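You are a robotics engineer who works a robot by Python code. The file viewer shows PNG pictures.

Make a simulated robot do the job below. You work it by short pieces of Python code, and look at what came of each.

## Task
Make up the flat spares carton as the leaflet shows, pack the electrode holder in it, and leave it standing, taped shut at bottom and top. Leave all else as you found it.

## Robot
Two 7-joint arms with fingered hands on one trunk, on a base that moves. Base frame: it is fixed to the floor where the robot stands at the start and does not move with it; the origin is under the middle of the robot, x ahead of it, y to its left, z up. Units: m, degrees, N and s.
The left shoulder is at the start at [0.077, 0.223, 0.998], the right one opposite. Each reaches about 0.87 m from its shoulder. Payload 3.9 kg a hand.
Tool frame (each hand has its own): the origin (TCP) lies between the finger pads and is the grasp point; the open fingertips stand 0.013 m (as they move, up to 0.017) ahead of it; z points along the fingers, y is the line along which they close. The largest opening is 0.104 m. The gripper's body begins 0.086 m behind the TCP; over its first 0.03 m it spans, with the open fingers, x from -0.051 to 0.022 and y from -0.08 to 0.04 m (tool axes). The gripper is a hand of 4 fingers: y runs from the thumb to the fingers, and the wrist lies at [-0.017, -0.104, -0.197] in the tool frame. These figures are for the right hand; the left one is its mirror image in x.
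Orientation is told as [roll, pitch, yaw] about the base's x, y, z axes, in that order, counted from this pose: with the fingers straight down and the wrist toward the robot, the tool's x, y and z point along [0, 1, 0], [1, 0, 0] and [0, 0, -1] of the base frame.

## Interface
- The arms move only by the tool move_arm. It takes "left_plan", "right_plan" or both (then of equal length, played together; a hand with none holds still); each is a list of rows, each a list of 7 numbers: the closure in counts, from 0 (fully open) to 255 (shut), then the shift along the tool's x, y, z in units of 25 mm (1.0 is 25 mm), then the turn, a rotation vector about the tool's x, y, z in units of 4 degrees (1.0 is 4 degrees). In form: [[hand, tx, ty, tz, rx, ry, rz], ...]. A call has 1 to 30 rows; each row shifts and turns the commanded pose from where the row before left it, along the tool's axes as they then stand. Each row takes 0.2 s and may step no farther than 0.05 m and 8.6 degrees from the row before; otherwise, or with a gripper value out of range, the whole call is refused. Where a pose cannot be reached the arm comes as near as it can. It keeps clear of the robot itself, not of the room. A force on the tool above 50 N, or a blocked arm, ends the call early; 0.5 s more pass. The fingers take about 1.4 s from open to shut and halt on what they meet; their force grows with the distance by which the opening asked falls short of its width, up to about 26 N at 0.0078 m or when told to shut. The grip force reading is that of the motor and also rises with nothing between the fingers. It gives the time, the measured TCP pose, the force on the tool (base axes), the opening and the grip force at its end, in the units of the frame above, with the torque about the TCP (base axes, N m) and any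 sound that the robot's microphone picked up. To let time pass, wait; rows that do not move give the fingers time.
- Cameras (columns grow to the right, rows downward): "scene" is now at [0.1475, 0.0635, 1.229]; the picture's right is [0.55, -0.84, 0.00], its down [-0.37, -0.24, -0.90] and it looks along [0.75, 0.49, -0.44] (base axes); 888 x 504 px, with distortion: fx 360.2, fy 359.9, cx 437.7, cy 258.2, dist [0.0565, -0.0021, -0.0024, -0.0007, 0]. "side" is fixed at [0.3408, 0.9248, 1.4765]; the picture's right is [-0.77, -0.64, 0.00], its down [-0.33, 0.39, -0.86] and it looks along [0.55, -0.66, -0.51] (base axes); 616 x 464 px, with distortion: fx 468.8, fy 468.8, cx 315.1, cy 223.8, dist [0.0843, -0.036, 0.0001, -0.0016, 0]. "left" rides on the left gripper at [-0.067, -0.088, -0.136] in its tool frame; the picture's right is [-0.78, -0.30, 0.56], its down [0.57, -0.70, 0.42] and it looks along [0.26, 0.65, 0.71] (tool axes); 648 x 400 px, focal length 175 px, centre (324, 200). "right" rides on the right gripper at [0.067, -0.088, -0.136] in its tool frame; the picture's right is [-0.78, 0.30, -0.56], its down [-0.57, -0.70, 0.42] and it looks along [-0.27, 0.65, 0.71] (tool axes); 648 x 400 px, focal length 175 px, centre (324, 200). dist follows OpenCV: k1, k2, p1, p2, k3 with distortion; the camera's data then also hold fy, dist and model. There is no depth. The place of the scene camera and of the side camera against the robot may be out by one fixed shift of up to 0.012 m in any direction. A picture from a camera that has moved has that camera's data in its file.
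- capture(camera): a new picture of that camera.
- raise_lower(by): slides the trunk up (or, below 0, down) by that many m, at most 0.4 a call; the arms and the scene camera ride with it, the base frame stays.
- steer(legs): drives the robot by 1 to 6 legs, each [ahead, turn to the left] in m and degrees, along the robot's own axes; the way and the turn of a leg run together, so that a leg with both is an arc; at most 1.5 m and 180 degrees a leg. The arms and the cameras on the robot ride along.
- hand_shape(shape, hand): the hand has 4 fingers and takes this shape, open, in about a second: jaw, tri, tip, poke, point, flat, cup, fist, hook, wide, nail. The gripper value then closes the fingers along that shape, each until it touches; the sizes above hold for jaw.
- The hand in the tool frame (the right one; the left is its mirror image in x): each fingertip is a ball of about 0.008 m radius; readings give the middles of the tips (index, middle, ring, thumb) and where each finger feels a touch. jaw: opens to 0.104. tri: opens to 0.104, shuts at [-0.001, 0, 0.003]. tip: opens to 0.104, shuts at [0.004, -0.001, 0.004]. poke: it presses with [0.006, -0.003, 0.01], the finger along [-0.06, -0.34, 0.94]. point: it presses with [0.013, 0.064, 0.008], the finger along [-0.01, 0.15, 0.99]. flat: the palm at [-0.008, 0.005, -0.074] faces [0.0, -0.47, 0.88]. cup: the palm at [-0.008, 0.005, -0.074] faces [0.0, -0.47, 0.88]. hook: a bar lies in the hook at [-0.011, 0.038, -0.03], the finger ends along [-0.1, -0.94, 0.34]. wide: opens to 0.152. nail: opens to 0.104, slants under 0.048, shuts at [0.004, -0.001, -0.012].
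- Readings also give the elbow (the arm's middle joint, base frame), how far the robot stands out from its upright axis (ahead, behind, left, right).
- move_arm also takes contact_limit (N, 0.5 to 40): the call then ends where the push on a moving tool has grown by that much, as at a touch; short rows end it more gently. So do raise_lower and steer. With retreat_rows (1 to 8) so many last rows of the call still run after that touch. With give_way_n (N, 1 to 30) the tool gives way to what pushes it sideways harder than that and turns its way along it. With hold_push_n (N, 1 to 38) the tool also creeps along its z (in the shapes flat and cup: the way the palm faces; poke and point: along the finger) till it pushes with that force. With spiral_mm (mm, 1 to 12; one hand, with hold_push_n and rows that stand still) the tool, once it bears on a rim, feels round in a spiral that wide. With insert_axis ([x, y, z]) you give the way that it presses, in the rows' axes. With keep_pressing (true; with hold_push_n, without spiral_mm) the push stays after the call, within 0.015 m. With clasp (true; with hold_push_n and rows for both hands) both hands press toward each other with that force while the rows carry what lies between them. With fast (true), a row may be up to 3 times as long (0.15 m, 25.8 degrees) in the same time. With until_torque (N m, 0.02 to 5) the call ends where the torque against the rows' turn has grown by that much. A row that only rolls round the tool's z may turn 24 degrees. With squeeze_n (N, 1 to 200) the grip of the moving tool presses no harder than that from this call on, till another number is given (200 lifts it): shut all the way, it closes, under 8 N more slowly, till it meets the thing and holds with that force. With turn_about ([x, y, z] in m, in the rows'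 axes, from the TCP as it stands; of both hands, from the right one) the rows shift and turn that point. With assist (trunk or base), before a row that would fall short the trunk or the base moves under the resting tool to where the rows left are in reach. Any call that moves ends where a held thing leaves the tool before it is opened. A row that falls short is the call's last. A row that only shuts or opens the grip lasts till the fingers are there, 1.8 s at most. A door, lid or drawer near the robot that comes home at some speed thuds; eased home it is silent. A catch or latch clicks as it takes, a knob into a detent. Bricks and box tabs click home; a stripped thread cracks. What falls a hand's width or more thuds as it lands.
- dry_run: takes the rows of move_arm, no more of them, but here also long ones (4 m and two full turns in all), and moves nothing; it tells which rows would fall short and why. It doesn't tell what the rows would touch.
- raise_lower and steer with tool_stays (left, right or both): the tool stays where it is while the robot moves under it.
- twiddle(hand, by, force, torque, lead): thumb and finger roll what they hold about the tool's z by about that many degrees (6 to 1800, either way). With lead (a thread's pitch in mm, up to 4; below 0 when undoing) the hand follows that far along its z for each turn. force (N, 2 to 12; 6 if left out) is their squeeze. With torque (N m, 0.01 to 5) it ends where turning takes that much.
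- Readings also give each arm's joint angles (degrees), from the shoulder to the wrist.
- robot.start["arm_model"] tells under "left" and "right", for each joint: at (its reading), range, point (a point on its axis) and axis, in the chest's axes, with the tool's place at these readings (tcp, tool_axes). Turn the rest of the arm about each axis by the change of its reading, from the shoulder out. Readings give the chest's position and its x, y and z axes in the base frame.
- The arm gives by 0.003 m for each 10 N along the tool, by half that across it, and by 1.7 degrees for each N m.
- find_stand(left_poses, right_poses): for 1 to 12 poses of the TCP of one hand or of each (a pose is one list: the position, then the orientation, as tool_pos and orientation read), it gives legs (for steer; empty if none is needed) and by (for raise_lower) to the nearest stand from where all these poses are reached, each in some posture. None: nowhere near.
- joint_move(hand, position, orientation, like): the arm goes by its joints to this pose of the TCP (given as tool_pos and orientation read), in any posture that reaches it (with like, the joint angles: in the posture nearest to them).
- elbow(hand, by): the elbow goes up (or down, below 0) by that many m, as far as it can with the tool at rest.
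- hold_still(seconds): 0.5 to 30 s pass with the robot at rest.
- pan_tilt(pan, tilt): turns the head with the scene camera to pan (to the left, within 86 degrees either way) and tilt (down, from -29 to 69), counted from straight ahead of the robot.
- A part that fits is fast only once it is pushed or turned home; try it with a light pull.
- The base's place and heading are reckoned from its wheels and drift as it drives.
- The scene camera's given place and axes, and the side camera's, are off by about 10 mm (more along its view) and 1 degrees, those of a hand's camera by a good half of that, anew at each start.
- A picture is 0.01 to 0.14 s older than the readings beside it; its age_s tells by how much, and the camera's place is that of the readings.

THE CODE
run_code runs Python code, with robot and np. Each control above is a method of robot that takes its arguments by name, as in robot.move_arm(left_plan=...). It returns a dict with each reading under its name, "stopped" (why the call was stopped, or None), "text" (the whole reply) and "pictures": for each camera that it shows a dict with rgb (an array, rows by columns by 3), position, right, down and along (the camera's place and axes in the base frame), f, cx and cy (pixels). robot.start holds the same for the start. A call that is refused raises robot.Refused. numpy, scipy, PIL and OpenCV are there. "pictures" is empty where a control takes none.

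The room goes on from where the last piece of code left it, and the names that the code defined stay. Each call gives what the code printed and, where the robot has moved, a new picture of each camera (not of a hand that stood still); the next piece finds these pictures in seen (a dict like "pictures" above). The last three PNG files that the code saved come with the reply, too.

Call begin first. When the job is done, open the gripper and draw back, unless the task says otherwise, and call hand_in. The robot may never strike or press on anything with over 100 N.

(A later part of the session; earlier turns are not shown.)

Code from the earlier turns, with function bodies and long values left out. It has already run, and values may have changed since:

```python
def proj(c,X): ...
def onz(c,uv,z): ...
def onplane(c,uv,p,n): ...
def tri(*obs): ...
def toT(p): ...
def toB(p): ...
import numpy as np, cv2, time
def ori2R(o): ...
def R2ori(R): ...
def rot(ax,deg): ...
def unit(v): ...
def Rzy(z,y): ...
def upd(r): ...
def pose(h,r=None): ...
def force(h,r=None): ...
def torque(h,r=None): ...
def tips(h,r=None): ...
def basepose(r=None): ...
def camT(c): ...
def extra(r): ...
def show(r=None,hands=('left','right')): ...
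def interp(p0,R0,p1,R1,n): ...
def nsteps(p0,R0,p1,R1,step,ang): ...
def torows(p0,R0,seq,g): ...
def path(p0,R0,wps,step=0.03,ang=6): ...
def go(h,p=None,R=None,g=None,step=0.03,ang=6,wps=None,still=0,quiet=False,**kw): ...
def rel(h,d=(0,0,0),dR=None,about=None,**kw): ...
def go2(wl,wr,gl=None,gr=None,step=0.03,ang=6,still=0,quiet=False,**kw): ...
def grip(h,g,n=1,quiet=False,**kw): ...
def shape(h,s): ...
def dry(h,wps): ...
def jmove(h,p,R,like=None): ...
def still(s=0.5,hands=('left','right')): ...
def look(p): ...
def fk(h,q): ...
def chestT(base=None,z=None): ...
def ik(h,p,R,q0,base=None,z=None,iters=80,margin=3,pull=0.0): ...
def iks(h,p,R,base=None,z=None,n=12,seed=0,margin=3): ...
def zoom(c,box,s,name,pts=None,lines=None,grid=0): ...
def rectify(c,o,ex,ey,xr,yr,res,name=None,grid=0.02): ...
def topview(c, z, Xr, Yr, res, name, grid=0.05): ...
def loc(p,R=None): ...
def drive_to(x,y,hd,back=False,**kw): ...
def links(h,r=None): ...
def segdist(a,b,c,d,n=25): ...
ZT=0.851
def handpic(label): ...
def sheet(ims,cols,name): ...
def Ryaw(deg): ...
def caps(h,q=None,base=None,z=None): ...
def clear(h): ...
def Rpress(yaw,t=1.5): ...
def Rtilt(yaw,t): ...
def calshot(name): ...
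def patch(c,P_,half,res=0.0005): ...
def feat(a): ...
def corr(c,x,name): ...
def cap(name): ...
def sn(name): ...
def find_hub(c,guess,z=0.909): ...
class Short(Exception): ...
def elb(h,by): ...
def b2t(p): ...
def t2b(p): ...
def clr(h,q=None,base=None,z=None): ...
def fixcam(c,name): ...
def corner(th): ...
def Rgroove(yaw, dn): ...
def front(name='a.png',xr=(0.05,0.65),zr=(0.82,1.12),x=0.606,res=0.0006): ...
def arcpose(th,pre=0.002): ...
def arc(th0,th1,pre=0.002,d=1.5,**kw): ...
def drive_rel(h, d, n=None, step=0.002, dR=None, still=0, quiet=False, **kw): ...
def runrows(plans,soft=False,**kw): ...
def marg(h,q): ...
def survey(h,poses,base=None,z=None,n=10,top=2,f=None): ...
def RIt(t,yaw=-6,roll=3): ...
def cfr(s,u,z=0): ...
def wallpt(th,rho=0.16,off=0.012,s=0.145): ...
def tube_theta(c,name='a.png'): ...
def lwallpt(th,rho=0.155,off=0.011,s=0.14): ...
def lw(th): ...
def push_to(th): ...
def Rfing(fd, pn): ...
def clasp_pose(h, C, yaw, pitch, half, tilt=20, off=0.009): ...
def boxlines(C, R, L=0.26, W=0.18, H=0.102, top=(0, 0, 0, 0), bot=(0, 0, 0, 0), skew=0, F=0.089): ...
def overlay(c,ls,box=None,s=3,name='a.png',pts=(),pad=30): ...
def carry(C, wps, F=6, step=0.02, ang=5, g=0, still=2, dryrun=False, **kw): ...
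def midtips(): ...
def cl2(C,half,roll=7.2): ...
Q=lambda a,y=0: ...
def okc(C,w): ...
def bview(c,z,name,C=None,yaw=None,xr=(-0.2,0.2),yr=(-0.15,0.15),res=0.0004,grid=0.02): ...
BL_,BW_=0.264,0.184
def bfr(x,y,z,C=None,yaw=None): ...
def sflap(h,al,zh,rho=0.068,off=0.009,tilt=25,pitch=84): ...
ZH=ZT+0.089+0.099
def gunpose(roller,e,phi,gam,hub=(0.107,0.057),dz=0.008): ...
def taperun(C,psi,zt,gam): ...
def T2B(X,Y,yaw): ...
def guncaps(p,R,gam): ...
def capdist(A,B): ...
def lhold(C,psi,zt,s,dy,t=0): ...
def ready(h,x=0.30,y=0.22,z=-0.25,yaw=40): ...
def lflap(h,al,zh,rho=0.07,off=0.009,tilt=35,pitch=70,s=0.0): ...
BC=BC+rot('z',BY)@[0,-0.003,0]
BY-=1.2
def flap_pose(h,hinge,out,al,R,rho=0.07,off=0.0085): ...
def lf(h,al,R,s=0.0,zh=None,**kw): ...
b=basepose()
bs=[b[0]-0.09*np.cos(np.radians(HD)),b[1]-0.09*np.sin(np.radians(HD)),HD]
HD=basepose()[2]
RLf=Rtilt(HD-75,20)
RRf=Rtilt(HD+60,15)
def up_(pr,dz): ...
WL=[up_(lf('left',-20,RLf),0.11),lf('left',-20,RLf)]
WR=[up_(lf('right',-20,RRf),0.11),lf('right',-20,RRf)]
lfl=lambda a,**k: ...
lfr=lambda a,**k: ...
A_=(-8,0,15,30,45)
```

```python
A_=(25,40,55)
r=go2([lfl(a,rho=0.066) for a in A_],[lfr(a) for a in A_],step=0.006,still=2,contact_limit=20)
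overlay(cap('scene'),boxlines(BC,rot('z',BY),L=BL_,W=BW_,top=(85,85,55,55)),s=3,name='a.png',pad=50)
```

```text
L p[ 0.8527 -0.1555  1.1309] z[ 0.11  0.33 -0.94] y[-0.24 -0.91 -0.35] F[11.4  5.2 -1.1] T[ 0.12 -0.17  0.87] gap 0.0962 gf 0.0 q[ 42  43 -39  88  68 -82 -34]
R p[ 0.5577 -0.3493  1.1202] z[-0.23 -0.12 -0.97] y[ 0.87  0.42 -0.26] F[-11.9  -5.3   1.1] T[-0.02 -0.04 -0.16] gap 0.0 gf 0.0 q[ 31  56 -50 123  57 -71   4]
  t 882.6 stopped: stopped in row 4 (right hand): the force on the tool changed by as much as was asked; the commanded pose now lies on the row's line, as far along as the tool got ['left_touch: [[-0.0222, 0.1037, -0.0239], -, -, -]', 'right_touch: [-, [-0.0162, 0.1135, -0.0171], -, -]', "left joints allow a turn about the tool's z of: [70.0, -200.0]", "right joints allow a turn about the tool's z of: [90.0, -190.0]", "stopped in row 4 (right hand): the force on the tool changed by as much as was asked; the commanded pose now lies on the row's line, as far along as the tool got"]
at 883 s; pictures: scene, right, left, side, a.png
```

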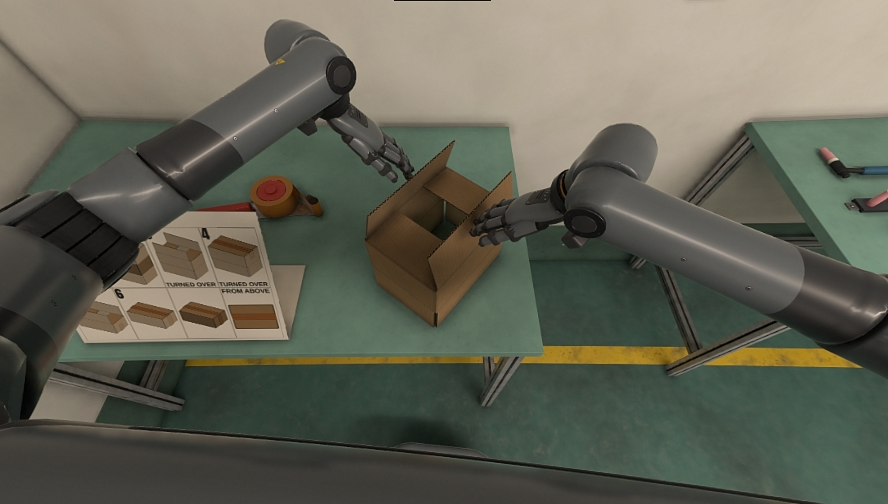

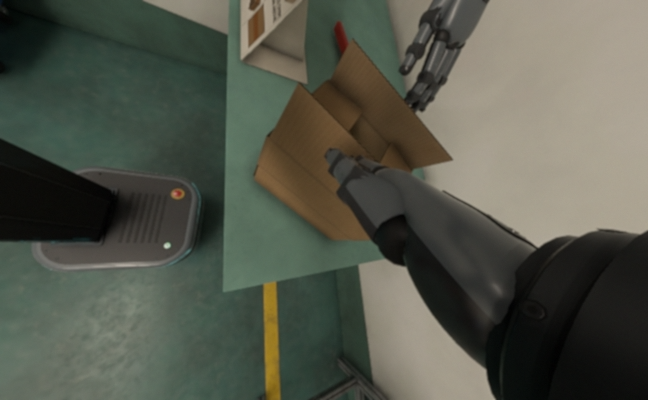

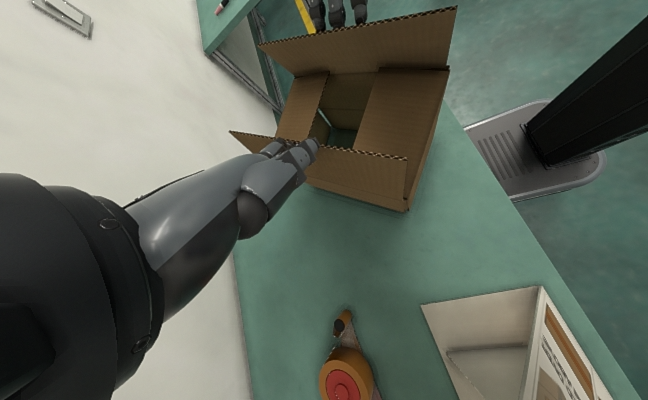

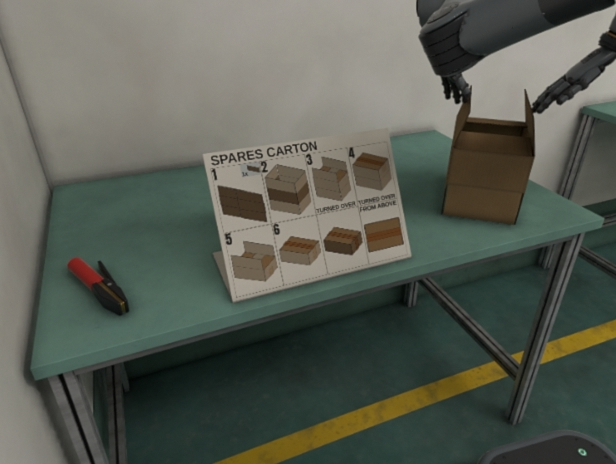

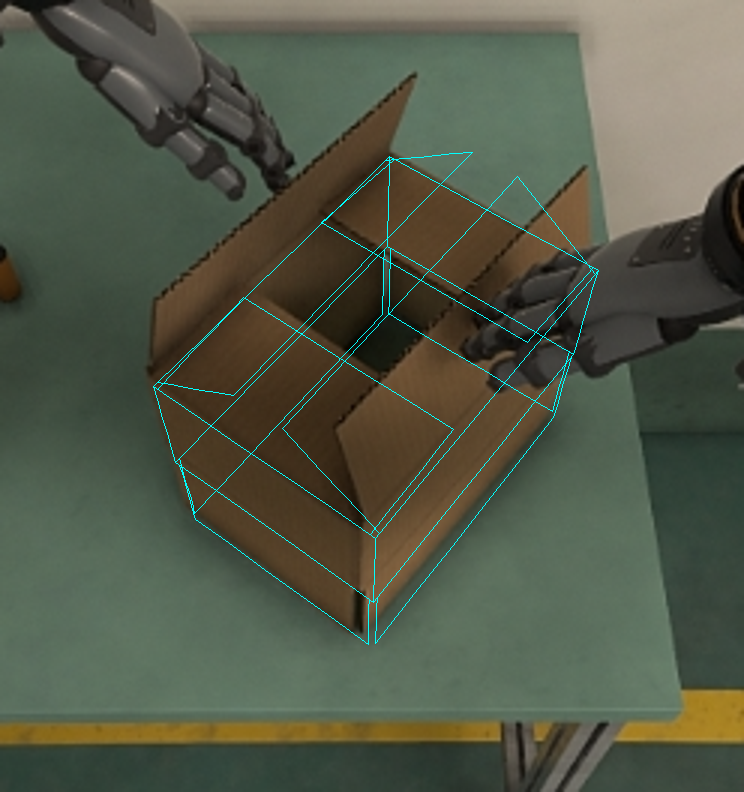

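```python
r=go2([lfl(0),lfl(-20)],[lfr(0),lfr(-20)],step=0.006,still=2)
cs=cap('scene'); cl=cap('left'); cd=cap('side')
bview(cs,ZT+0.195,'a.png',res=0.00035)
zoom(cl,(210,0,470,220),4,'b.png'); zoom(cd,(430,70,570,240),6,'c.png')
```

```text
L p[ 0.888  -0.1441  1.1178] z[ 0.11  0.32 -0.94] y[-0.34 -0.88 -0.34] F[0.1 0.3 0.7] T[0.   0.02 0.01] gap 0.0 gf 0.1 q[ 46  42 -39  75  72 -82 -48]
R p[ 0.5193 -0.3649  1.1158] z[-0.24 -0.11 -0.97] y[ 0.86  0.43 -0.26] F[ 0.3  0.4 -0.3] T[ 0.02  0.02 -0.02] gap 0.0 gf 0.1 q[ 26  63 -47 128  60 -68   1]
  t 886.0 stopped: None ['left_mean force: [0.14, 0.03, -0.14]', 'right_mean force: [0.23, -0.08, -0.11]', "left joints allow a turn about the tool's z of: [40.0, -190.0]", "right joints allow a turn about the tool's z of: [90.0, -190.0]"]
at 886 s; pictures: scene, right, left, side, a.png, b.png, c.png
```

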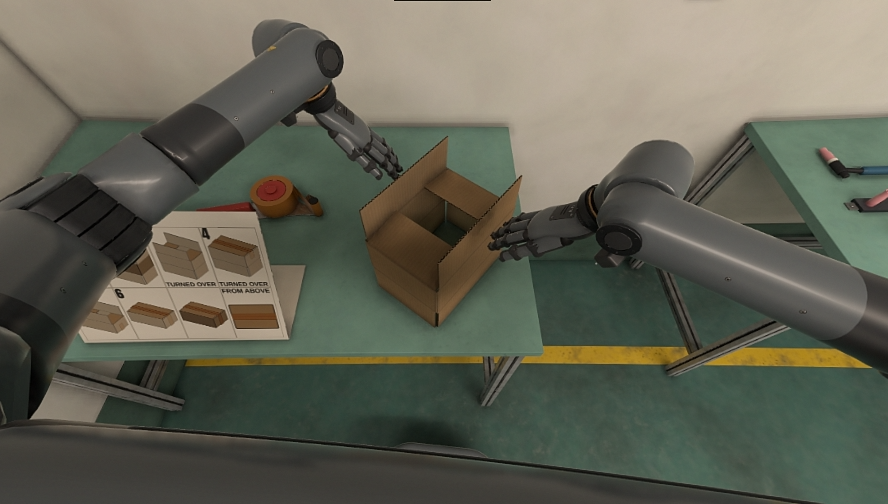

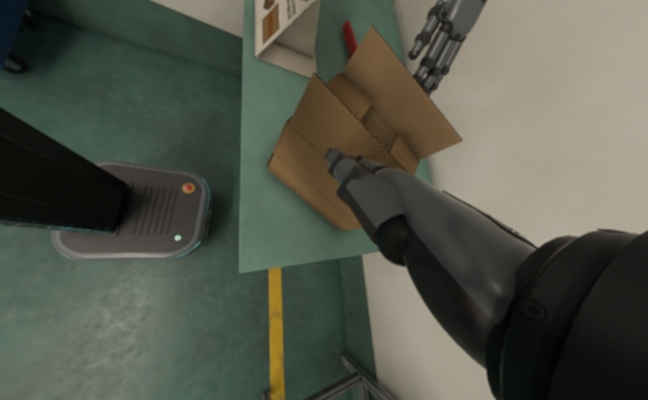

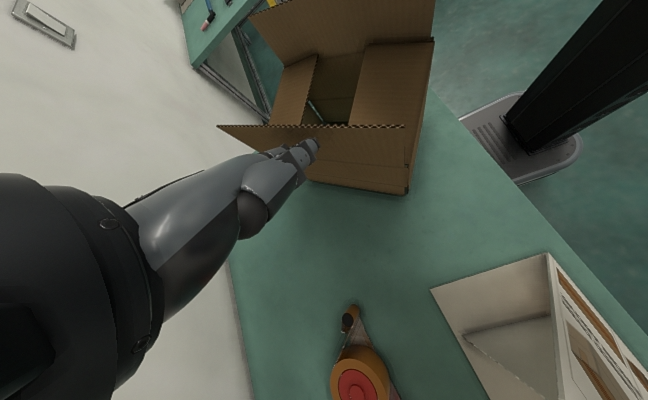

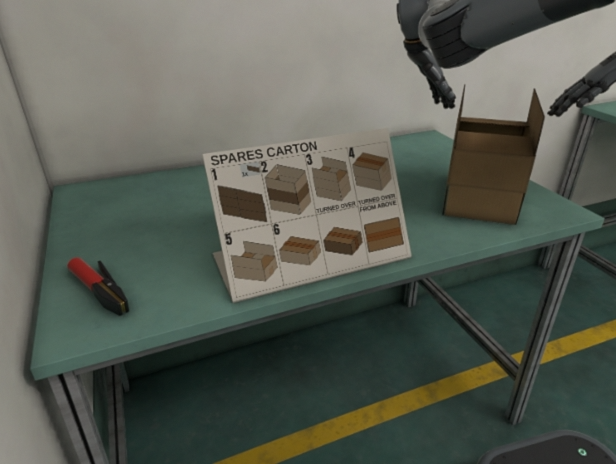

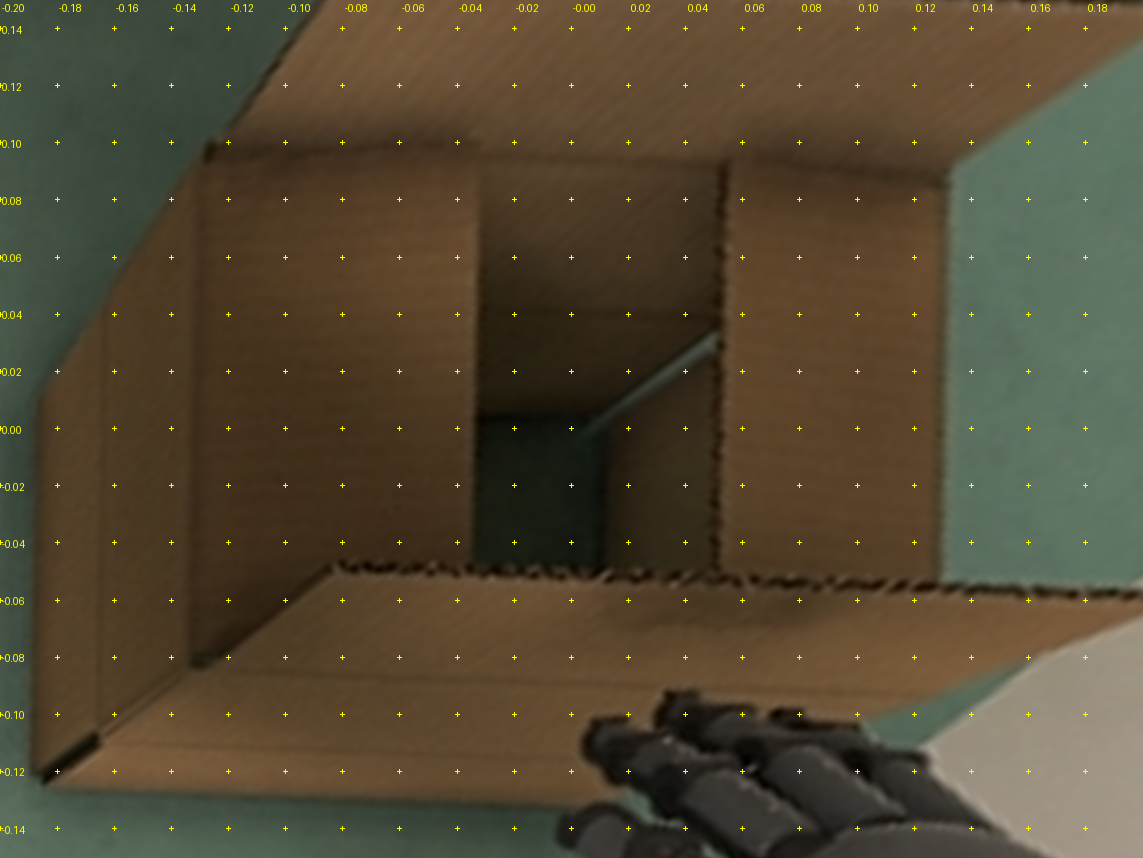

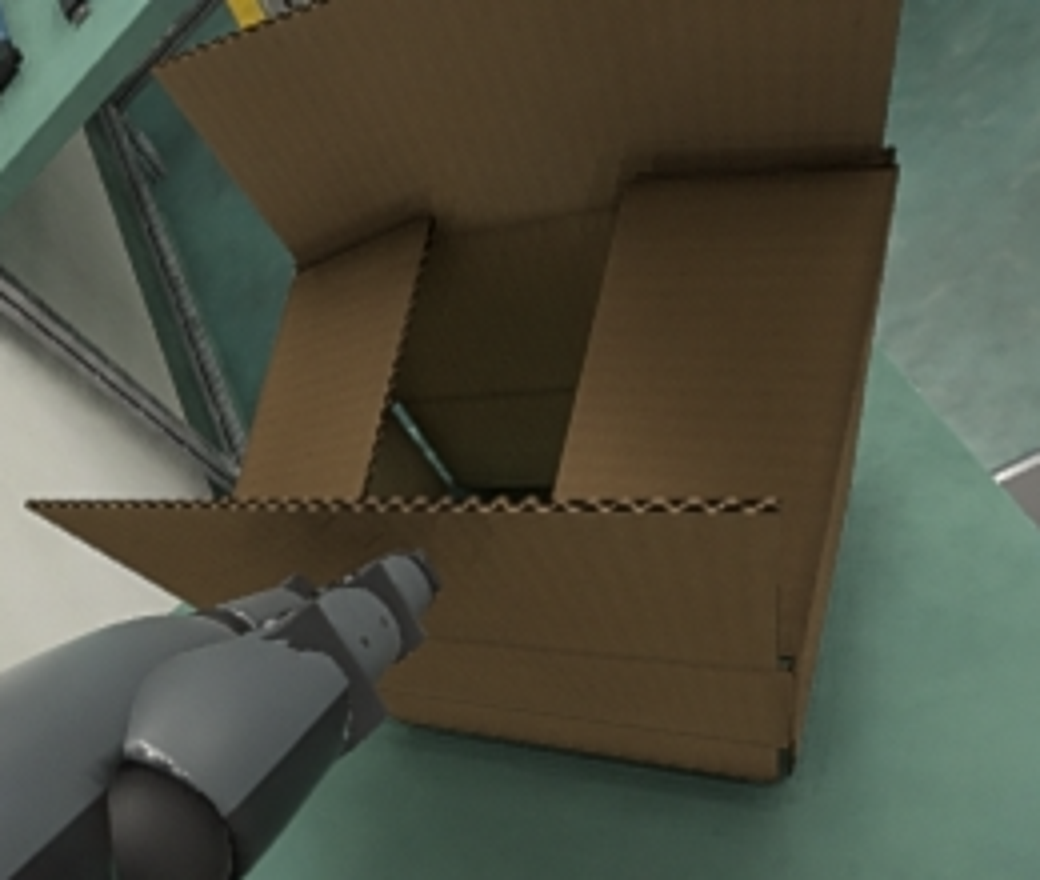

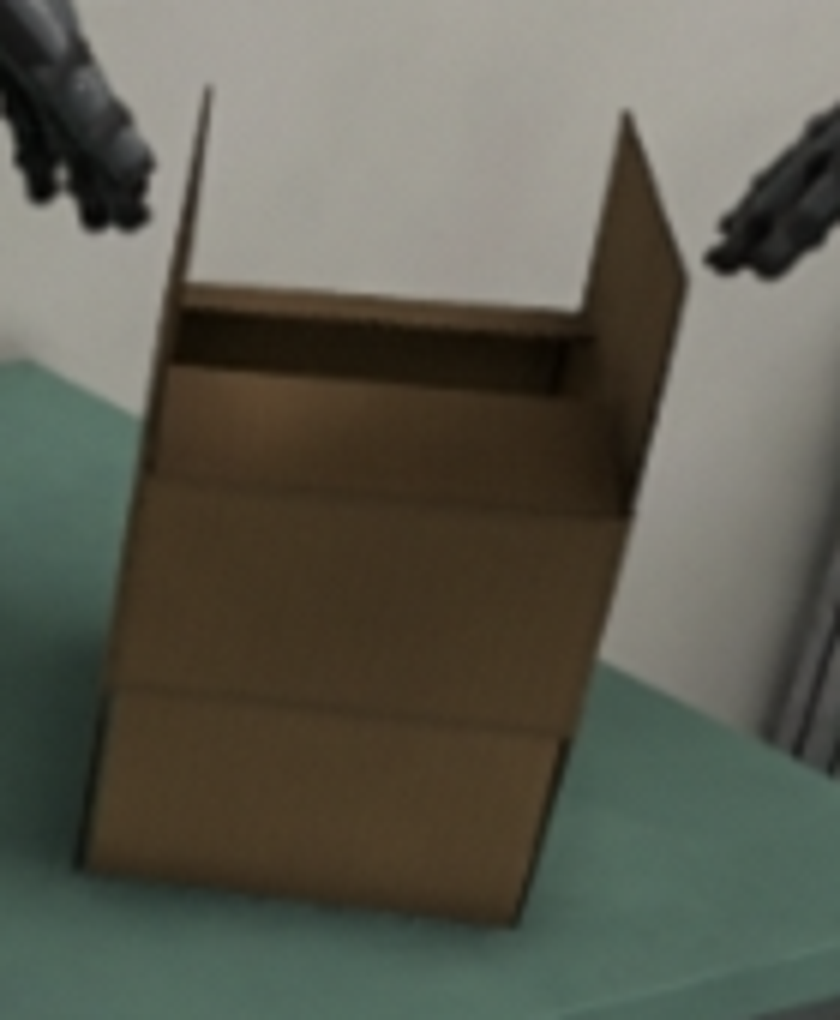

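```python
BC=BC+rot('z',BY)@[0.001,0.004,0]; BY-=1.3
RS=Rtilt(BY,40)
def sf(h,end,al,R,zh=None,**kw):
    return flap_pose(h,bfr(end*BL_/2,0.0,ZH if zh is None else zh),rot('z',BY)@[end,0,0],al,R,**kw),R
r=rel('right',rot('z',BY)@[0,-0.06,0.06])
p,R=pose('left')
W1=[(p+[0,0,0.08],R),up_(sf('left',1,70,RS),0.11),sf('left',1,70,RS)]
print(dry('left',W1+[sf('left',1,a,RS) for a in (90,112,135,70)]+[sf('left',-1,a,RS) for a in (70,100,135)]))
print(survey('left',[sf('left',1,a,RS) for a in (70,135)]+[sf('left',-1,a,RS) for a in (70,135)],n=6))
```

```text
R p[ 0.4646 -0.3886  1.1754] z[-0.23 -0.11 -0.97] y[ 0.87  0.43 -0.26] F[-0.3 -0.1 -0.6] T[-0.01  0.03 -0.03] gap 0.0 gf 0.1 q[ 19  79 -33 139  73 -65  -1]
  t 887.2 stopped: None ["right joints allow a turn about the tool's z of: [80.0, -200.0]"]
every row is in reach
left fingertips at the last pose, as now bent (base frame): [[0.676, -0.217, 1.006], [0.703, -0.21, 0.996], [0.727, -0.195, 1.004], [0.646, -0.212, 1.049]]
[(10, [53, 21, -51, 79, 55, -99, 22], [29, 38, -52, 108, 47, -95, 27], 0.199, 0.206), (-1, [41, -18, 17, 72, 157, 109, 149], [7, -20, 8, 103, 157, 108, 137], 0.195, 0.206)]
at 887 s; pictures: scene, right, side
```

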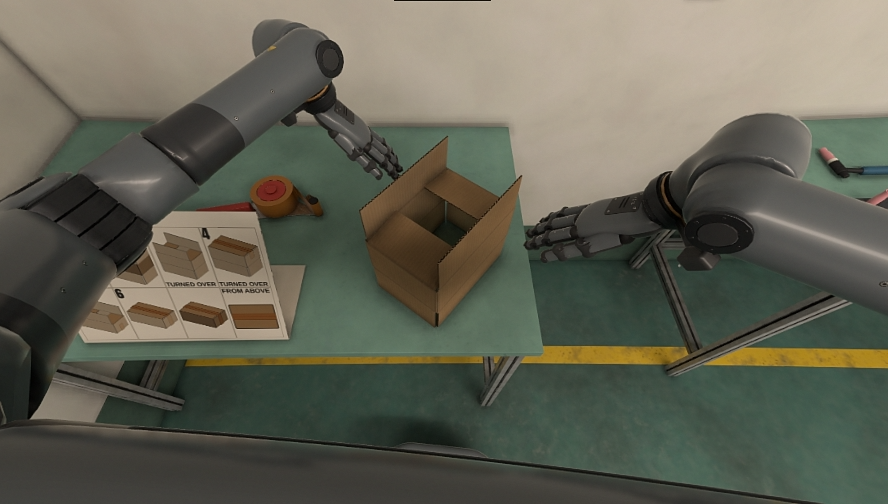

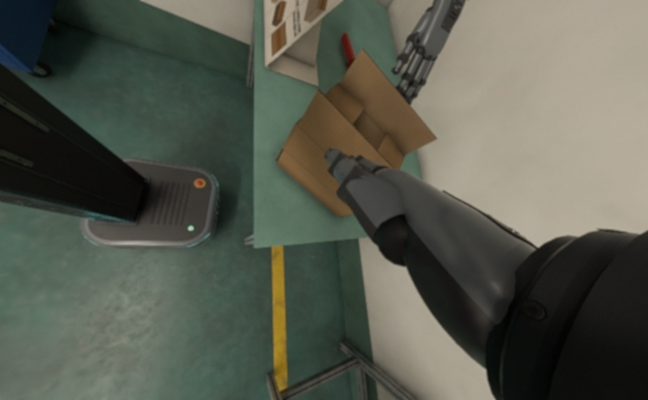

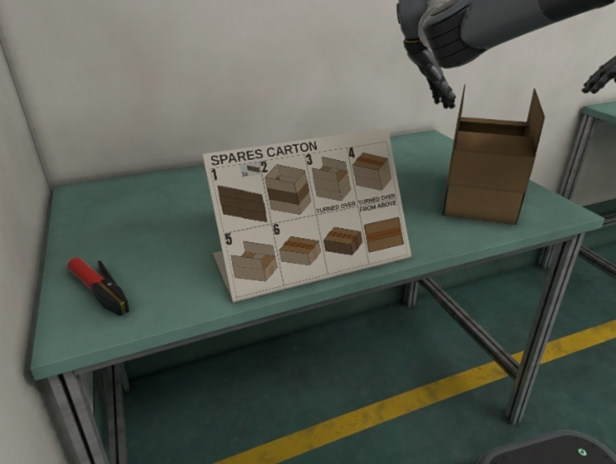

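```python
r=go('left',wps=W1)
r=go('left',wps=[sf('left',1,a,RS) for a in (90,105,120,133)],step=0.008,contact_limit=8,still=3)
overlay(cap('scene'),boxlines(BC,rot('z',BY),L=BL_,W=BW_,top=(133,81,0,0)),s=3,name='a.png',pad=40)
r=go('left',wps=[sf('left',1,a,RS) for a in (115,95,65)],step=0.012,still=2)
bview(cap('scene'),ZT+0.192,'b.png')
```

```text
L p[ 0.7129 -0.2611  1.1224] z[-0.26  0.59 -0.76] y[ 0.3  -0.7  -0.65] F[1.4 1.1 0.4] T[0.02 0.02 0.01] gap 0.0 gf 0.0 q[ 60  27 -62  80  66 -92  27]
  t 890.9 stopped: None ["left joints allow a turn about the tool's z of: [60.0, -100.0]"]
L p[ 0.7181 -0.2673  1.0522] z[-0.25  0.59 -0.77] y[ 0.31 -0.71 -0.64] F[-1.4  2.3  3.1] T[-0.19 -0.06 -0.01] gap 0.0 gf 0.0 q[ 58  21 -67  69  64 -83  23]
  t 895.0 stopped: None ['left_mean force: [-0.85, 0.96, 3.56]', 'left_touch: [-, [0.0113, 0.1141, -0.0169], -, -]', 'right_mean force: [0.19, -0.08, -0.07]', "left joints allow a turn about the tool's z of: [40.0, -70.0]"]
L p[ 0.7169 -0.2669  1.128 ] z[-0.25  0.59 -0.76] y[ 0.3  -0.7  -0.65] F[-0.3  0.4  0.3] T[-0.02 -0.01  0.03] gap 0.0 gf 0.1 q[ 61  26 -62  78  67 -92  26]
  t 897.5 stopped: None ['left_mean force: [-0.05, -0.23, 0.19]', 'right_mean force: [0.05, -0.16, 0.74]', "left joints allow a turn about the tool's z of: [60.0, -90.0]"]
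at 897 s; pictures: scene, left, side, a.png, b.png
```

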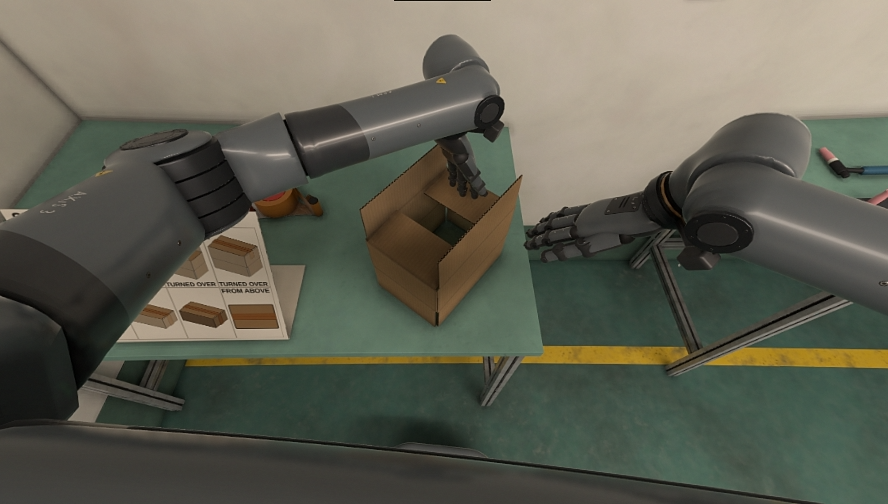

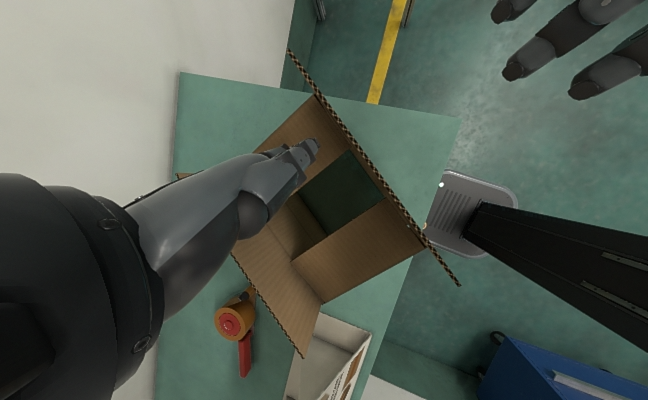

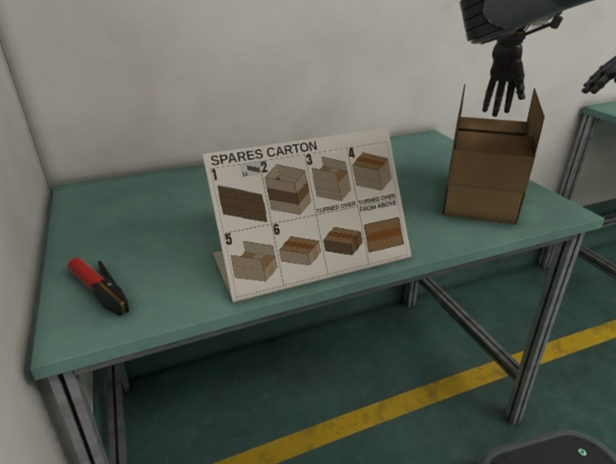

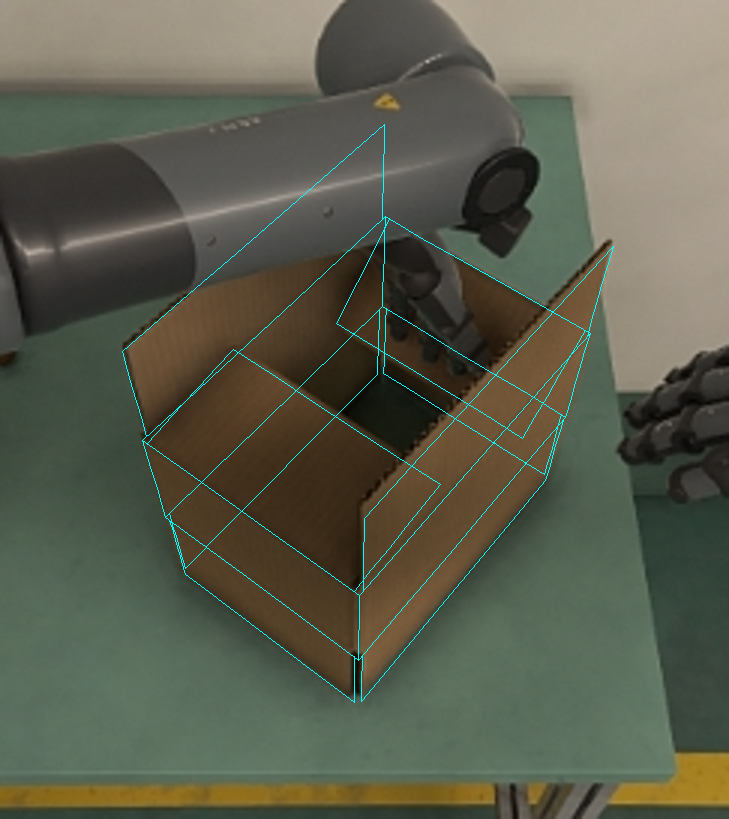

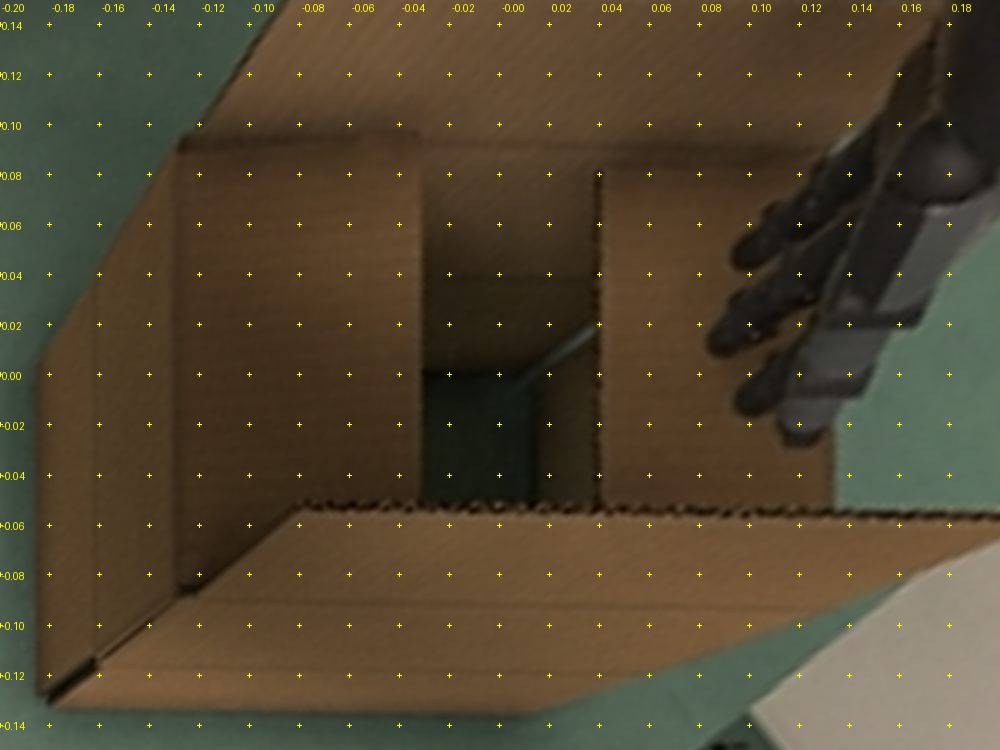

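```python
r=go('left',wps=[up_(sf('left',1,65,RS),0.01),up_(sf('left',-1,65,RS),0.01)],step=0.02)
r=go('left',wps=[sf('left',-1,a,RS) for a in (85,105,120,133)],step=0.008,contact_limit=8,still=3)
overlay(cap('scene'),boxlines(BC,rot('z',BY),L=BL_,W=BW_,top=(91,133,0,0)),s=3,name='a.png',pad=40)
r=go('left',wps=[sf('left',-1,a,RS) for a in (115,95,65)],step=0.012,still=2)
r=go('left',wps=[up_(sf('left',-1,65,RS),0.11),up_(lfl(-22),0.10)])
bview(cap('scene'),ZT+0.192,'b.png')
```

```text
L p[ 0.6563 -0.1313  1.1407] z[-0.25  0.59 -0.77] y[ 0.31 -0.71 -0.64] F[0.  0.  0.6] T[ 0.02 -0.01 -0.02] gap 0.0 gf 0.1 q[ 45  50 -58 118  66 -95  38]
  t 899.8 stopped: None ["left joints allow a turn about the tool's z of: [130.0, -160.0]"]
L p[ 0.6585 -0.1295  1.0517] z[-0.25  0.58 -0.77] y[ 0.3  -0.71 -0.63] F[ 2.  -1.   3.7] T[-0.37 -0.24  0.08] gap 0.0 gf 0.1 q[ 40  46 -65 110  57 -86  34]
  t 904.4 stopped: None ['left_mean force: [1.29, -0.24, 4.41]', 'left_touch: [-, [0.01, 0.1067, -0.0144], -, -]', 'right_mean force: [-0.17, -0.1, 0.26]', "left joints allow a turn about the tool's z of: [120.0, -120.0]"]
L p[ 0.661  -0.132   1.1259] z[-0.26  0.6  -0.76] y[ 0.3  -0.69 -0.65] F[-0.3 -0.4  0. ] T[-0.01  0.03  0.03] gap 0.0 gf 0.1 q[ 45  49 -59 116  65 -94  37]
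  t 907.0 stopped: None ['left_mean force: [-0.25, -0.07, 0.06]', 'right_mean force: [0.18, -0.09, 0.1]', "left joints allow a turn about the tool's z of: [120.0, -160.0]"]
L p[ 0.895  -0.1415  1.2172] z[ 0.11  0.32 -0.94] y[-0.31 -0.89 -0.34] F[0.1 0.8 0.4] T[0.01 0.02 0.02] gap 0.0 gf 0.1 q[ 59  53 -48  82  87 -83 -41]
  t 910.1 stopped: None ["left joints allow a turn about the tool's z of: [50.0, -130.0]"]
at 910 s; pictures: scene, left, side, a.png, b.png
```

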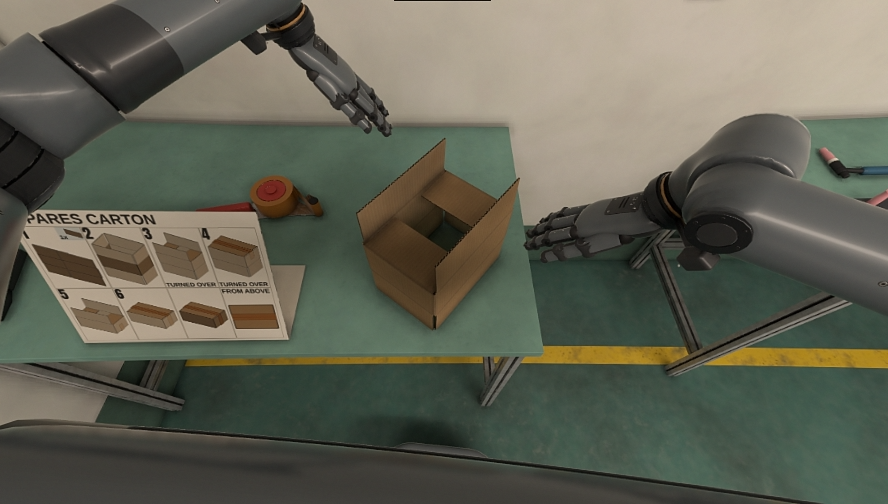

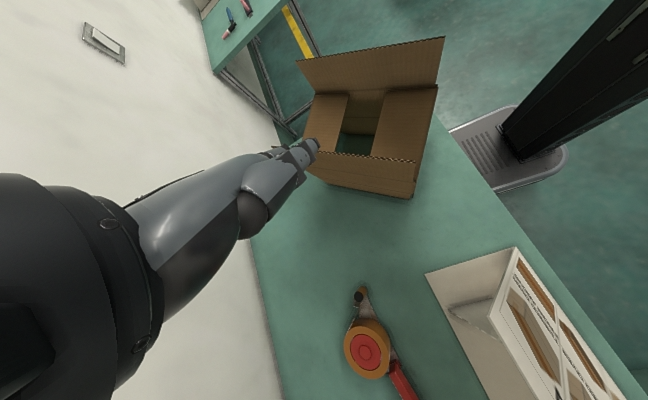

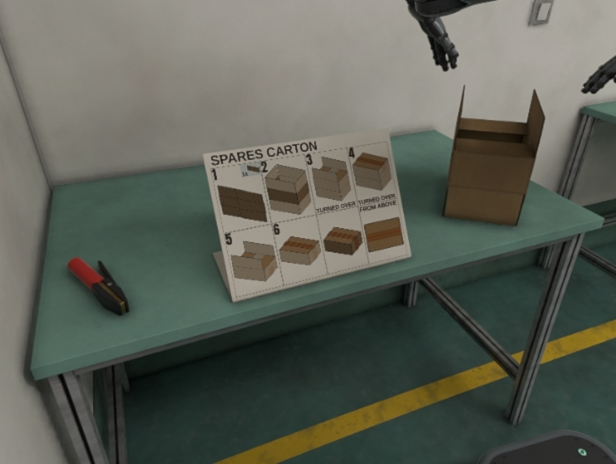

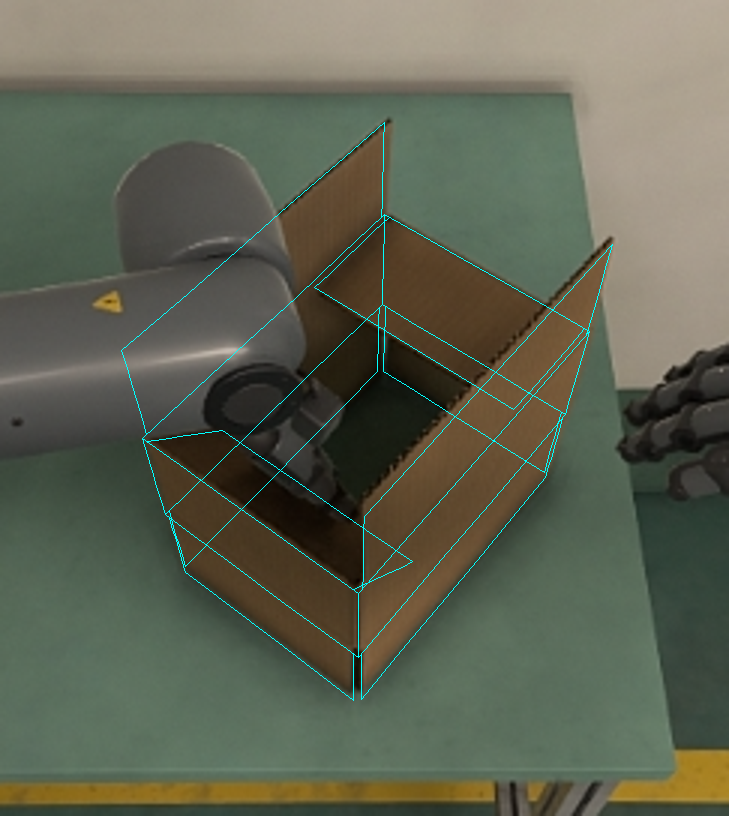

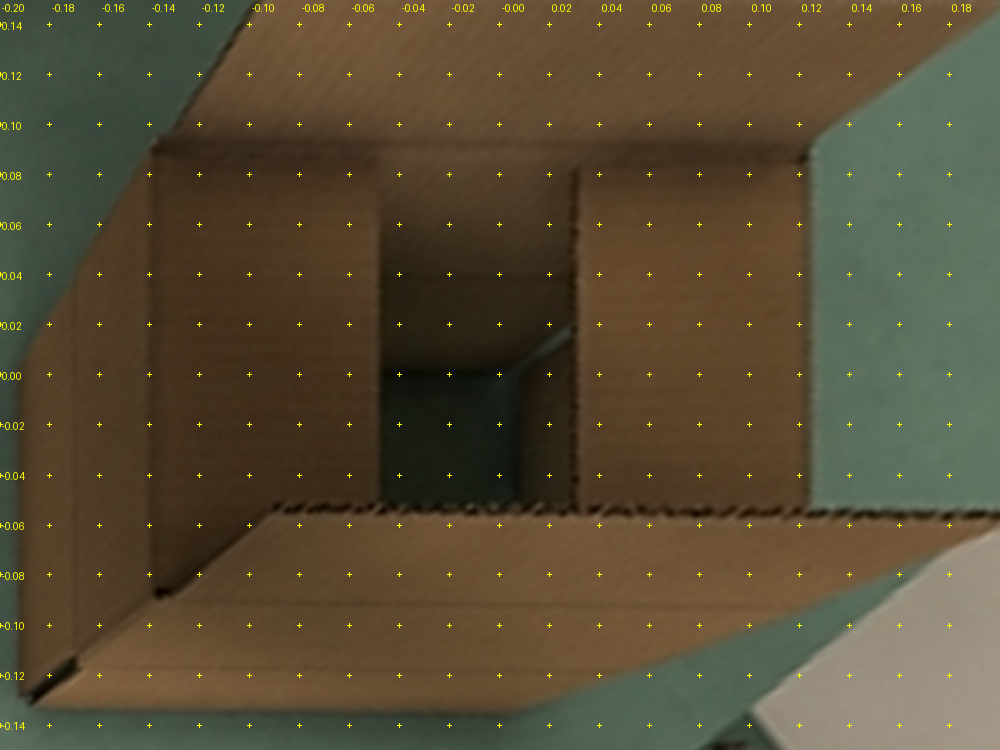

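```python
BC=BC+rot('z',BY)@[-0.008,0.0,0]; BY-=0.2
r=go2([lfl(-20,rho=0.066)],[lfr(-20)]); print(clr('left'))
A_=(-8,0,15,30,45)
r=go2([lfl(a,rho=0.066) for a in A_],[lfr(a) for a in A_],step=0.006,still=2,contact_limit=12)
overlay(cap('scene'),boxlines(BC,rot('z',BY),L=BL_,W=BW_,top=(90,90,45,45)),s=3,name='a.png',pad=50)
```

```text
L p[ 0.8933 -0.1361  1.1154] z[ 0.12  0.32 -0.94] y[-0.31 -0.89 -0.34] F[-0.8 -0.4  0.6] T[ 0.01  0.   -0.07] gap 0.0 gf 0.0 q[ 52  49 -52  76  81 -74 -45]
R p[ 0.5133 -0.357   1.1165] z[-0.24 -0.11 -0.97] y[ 0.87  0.42 -0.26] F[-0.1  0.2  0.1] T[ 0.01  0.   -0.01] gap 0.0 gf 0.0 q[ 25  63 -47 130  58 -68   3]
  t 911.4 stopped: None ["left joints allow a turn about the tool's z of: [40.0, -190.0]", "right joints allow a turn about the tool's z of: [90.0, -200.0]"]
('cam', 0.158, 0.4, 'palm', 0.297)
L p[ 0.8172 -0.1664  1.1195] z[ 0.11  0.32 -0.94] y[-0.3  -0.89 -0.34] F[4.1 0.9 2.6] T[-0.2   0.05  0.29] gap 0.0 gf 0.0 q[ 48  50 -54  93  77 -73 -30]
R p[ 0.5822 -0.3273  1.1073] z[-0.22 -0.12 -0.97] y[ 0.87  0.43 -0.25] F[-3.8 -1.9  1.5] T[ 0.04 -0.19 -0.08] gap 0.0 gf 0.1 q[ 34  49 -53 118  54 -71   5]
  t 915.9 stopped: None ['left_mean force: [4.09, 1.22, 1.98]', 'left_touch: [[-0.0206, 0.1014, -0.0228], -, -, -]', 'right_mean force: [-5.01, -2.42, 1.42]', 'right_touch: [-, [-0.0157, 0.1171, -0.0209], -, -]', "left joints allow a turn about the tool's z of: [80.0, -160.0]", "right joints allow a turn about the tool's z of: [90.0, -190.0]"]
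at 916 s; pictures: scene, right, left, side, a.png
```

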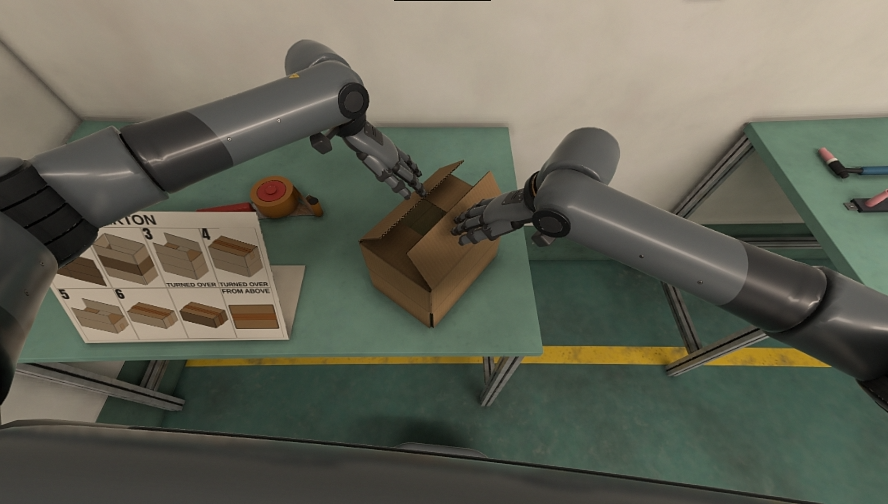

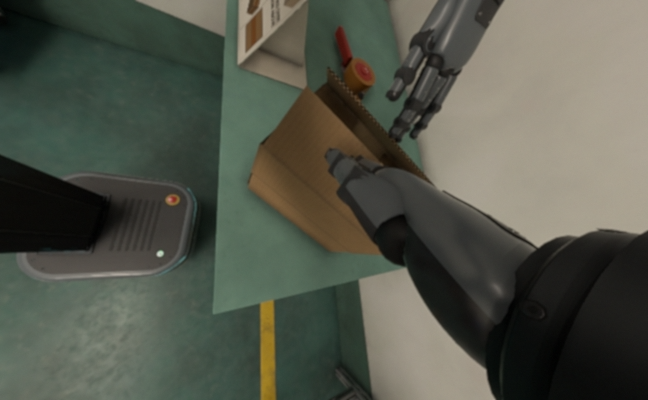

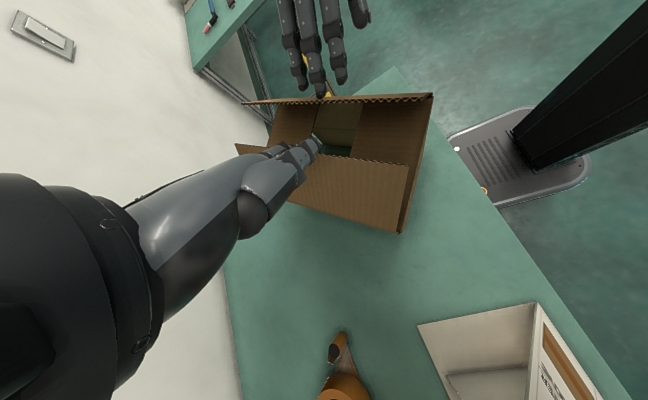

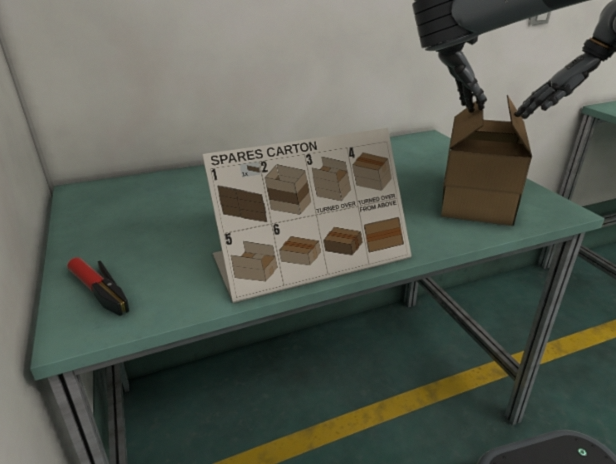

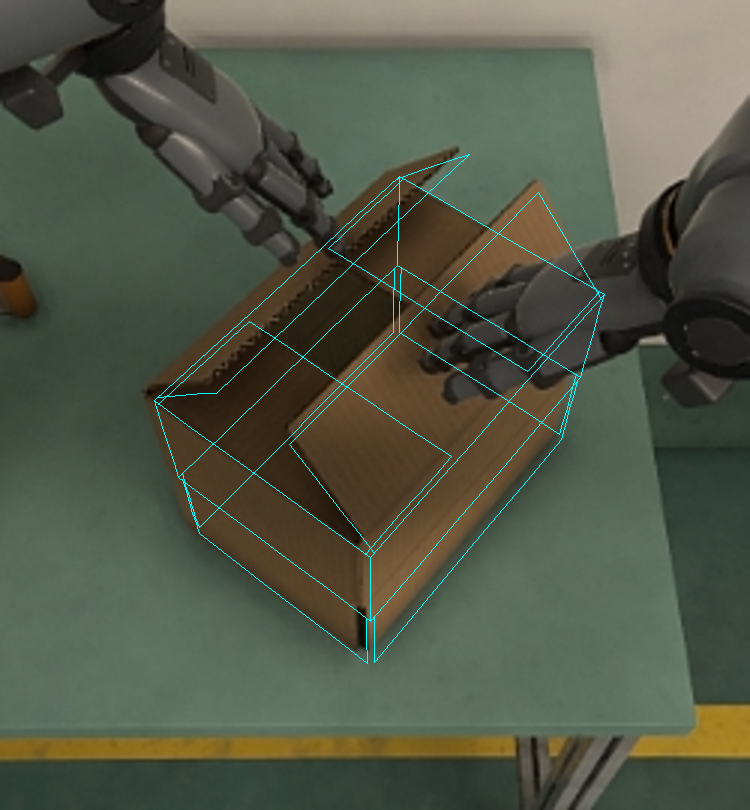

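```python
BC=BC+rot('z',BY)@[0,0.005,0]
A_=(55,65,75,85)
r=go2([lfl(a,rho=0.064) for a in A_],[lfr(a,rho=0.068) for a in A_],step=0.005,still=3,contact_limit=10)
print(tips('left'),tips('right'))
bview(cap('scene'),ZT+0.195,'a.png')
```

```text
L p[ 0.7943 -0.1771  1.0765] z[ 0.11  0.31 -0.94] y[-0.31 -0.89 -0.33] F[ 2.6 -0.9  3.8] T[-0.47  0.04  0.27] gap 0.0 gf 0.0 q[ 46  47 -56  92  73 -69 -29]
R p[ 0.6118 -0.3139  1.0677] z[-0.22 -0.11 -0.97] y[ 0.87  0.42 -0.25] F[-2.9 -1.9  5.3] T[ 0.13 -0.4  -0.08] gap 0.0 gf 0.0 q[ 35  42 -57 109  50 -67   5]
  t 919.6 stopped: None ['left_mean force: [2.06, 0.24, 4.26]', 'left_touch: [-, [0.0096, 0.1086, -0.0162], -, -]', 'right_mean force: [-2.76, -1.61, 4.3]', 'right_touch: [-, [-0.011, 0.1101, -0.016], -, -]', "left joints allow a turn about the tool's z of: [80.0, -130.0]", "right joints allow a turn about the tool's z of: [100.0, -180.0]"]
[[ 0.746  -0.2642  1.0682]
 [ 0.7686 -0.2831  1.0613]
 [ 0.798  -0.2835  1.0666]
 [ 0.7329 -0.227   1.1026]] [[ 0.6925 -0.2558  1.0679]
 [ 0.7147 -0.2769  1.0611]
 [ 0.7192 -0.306   1.0671]
 [ 0.6542 -0.2482  1.0994]]
at 920 s; pictures: scene, right, left, side, a.png
```

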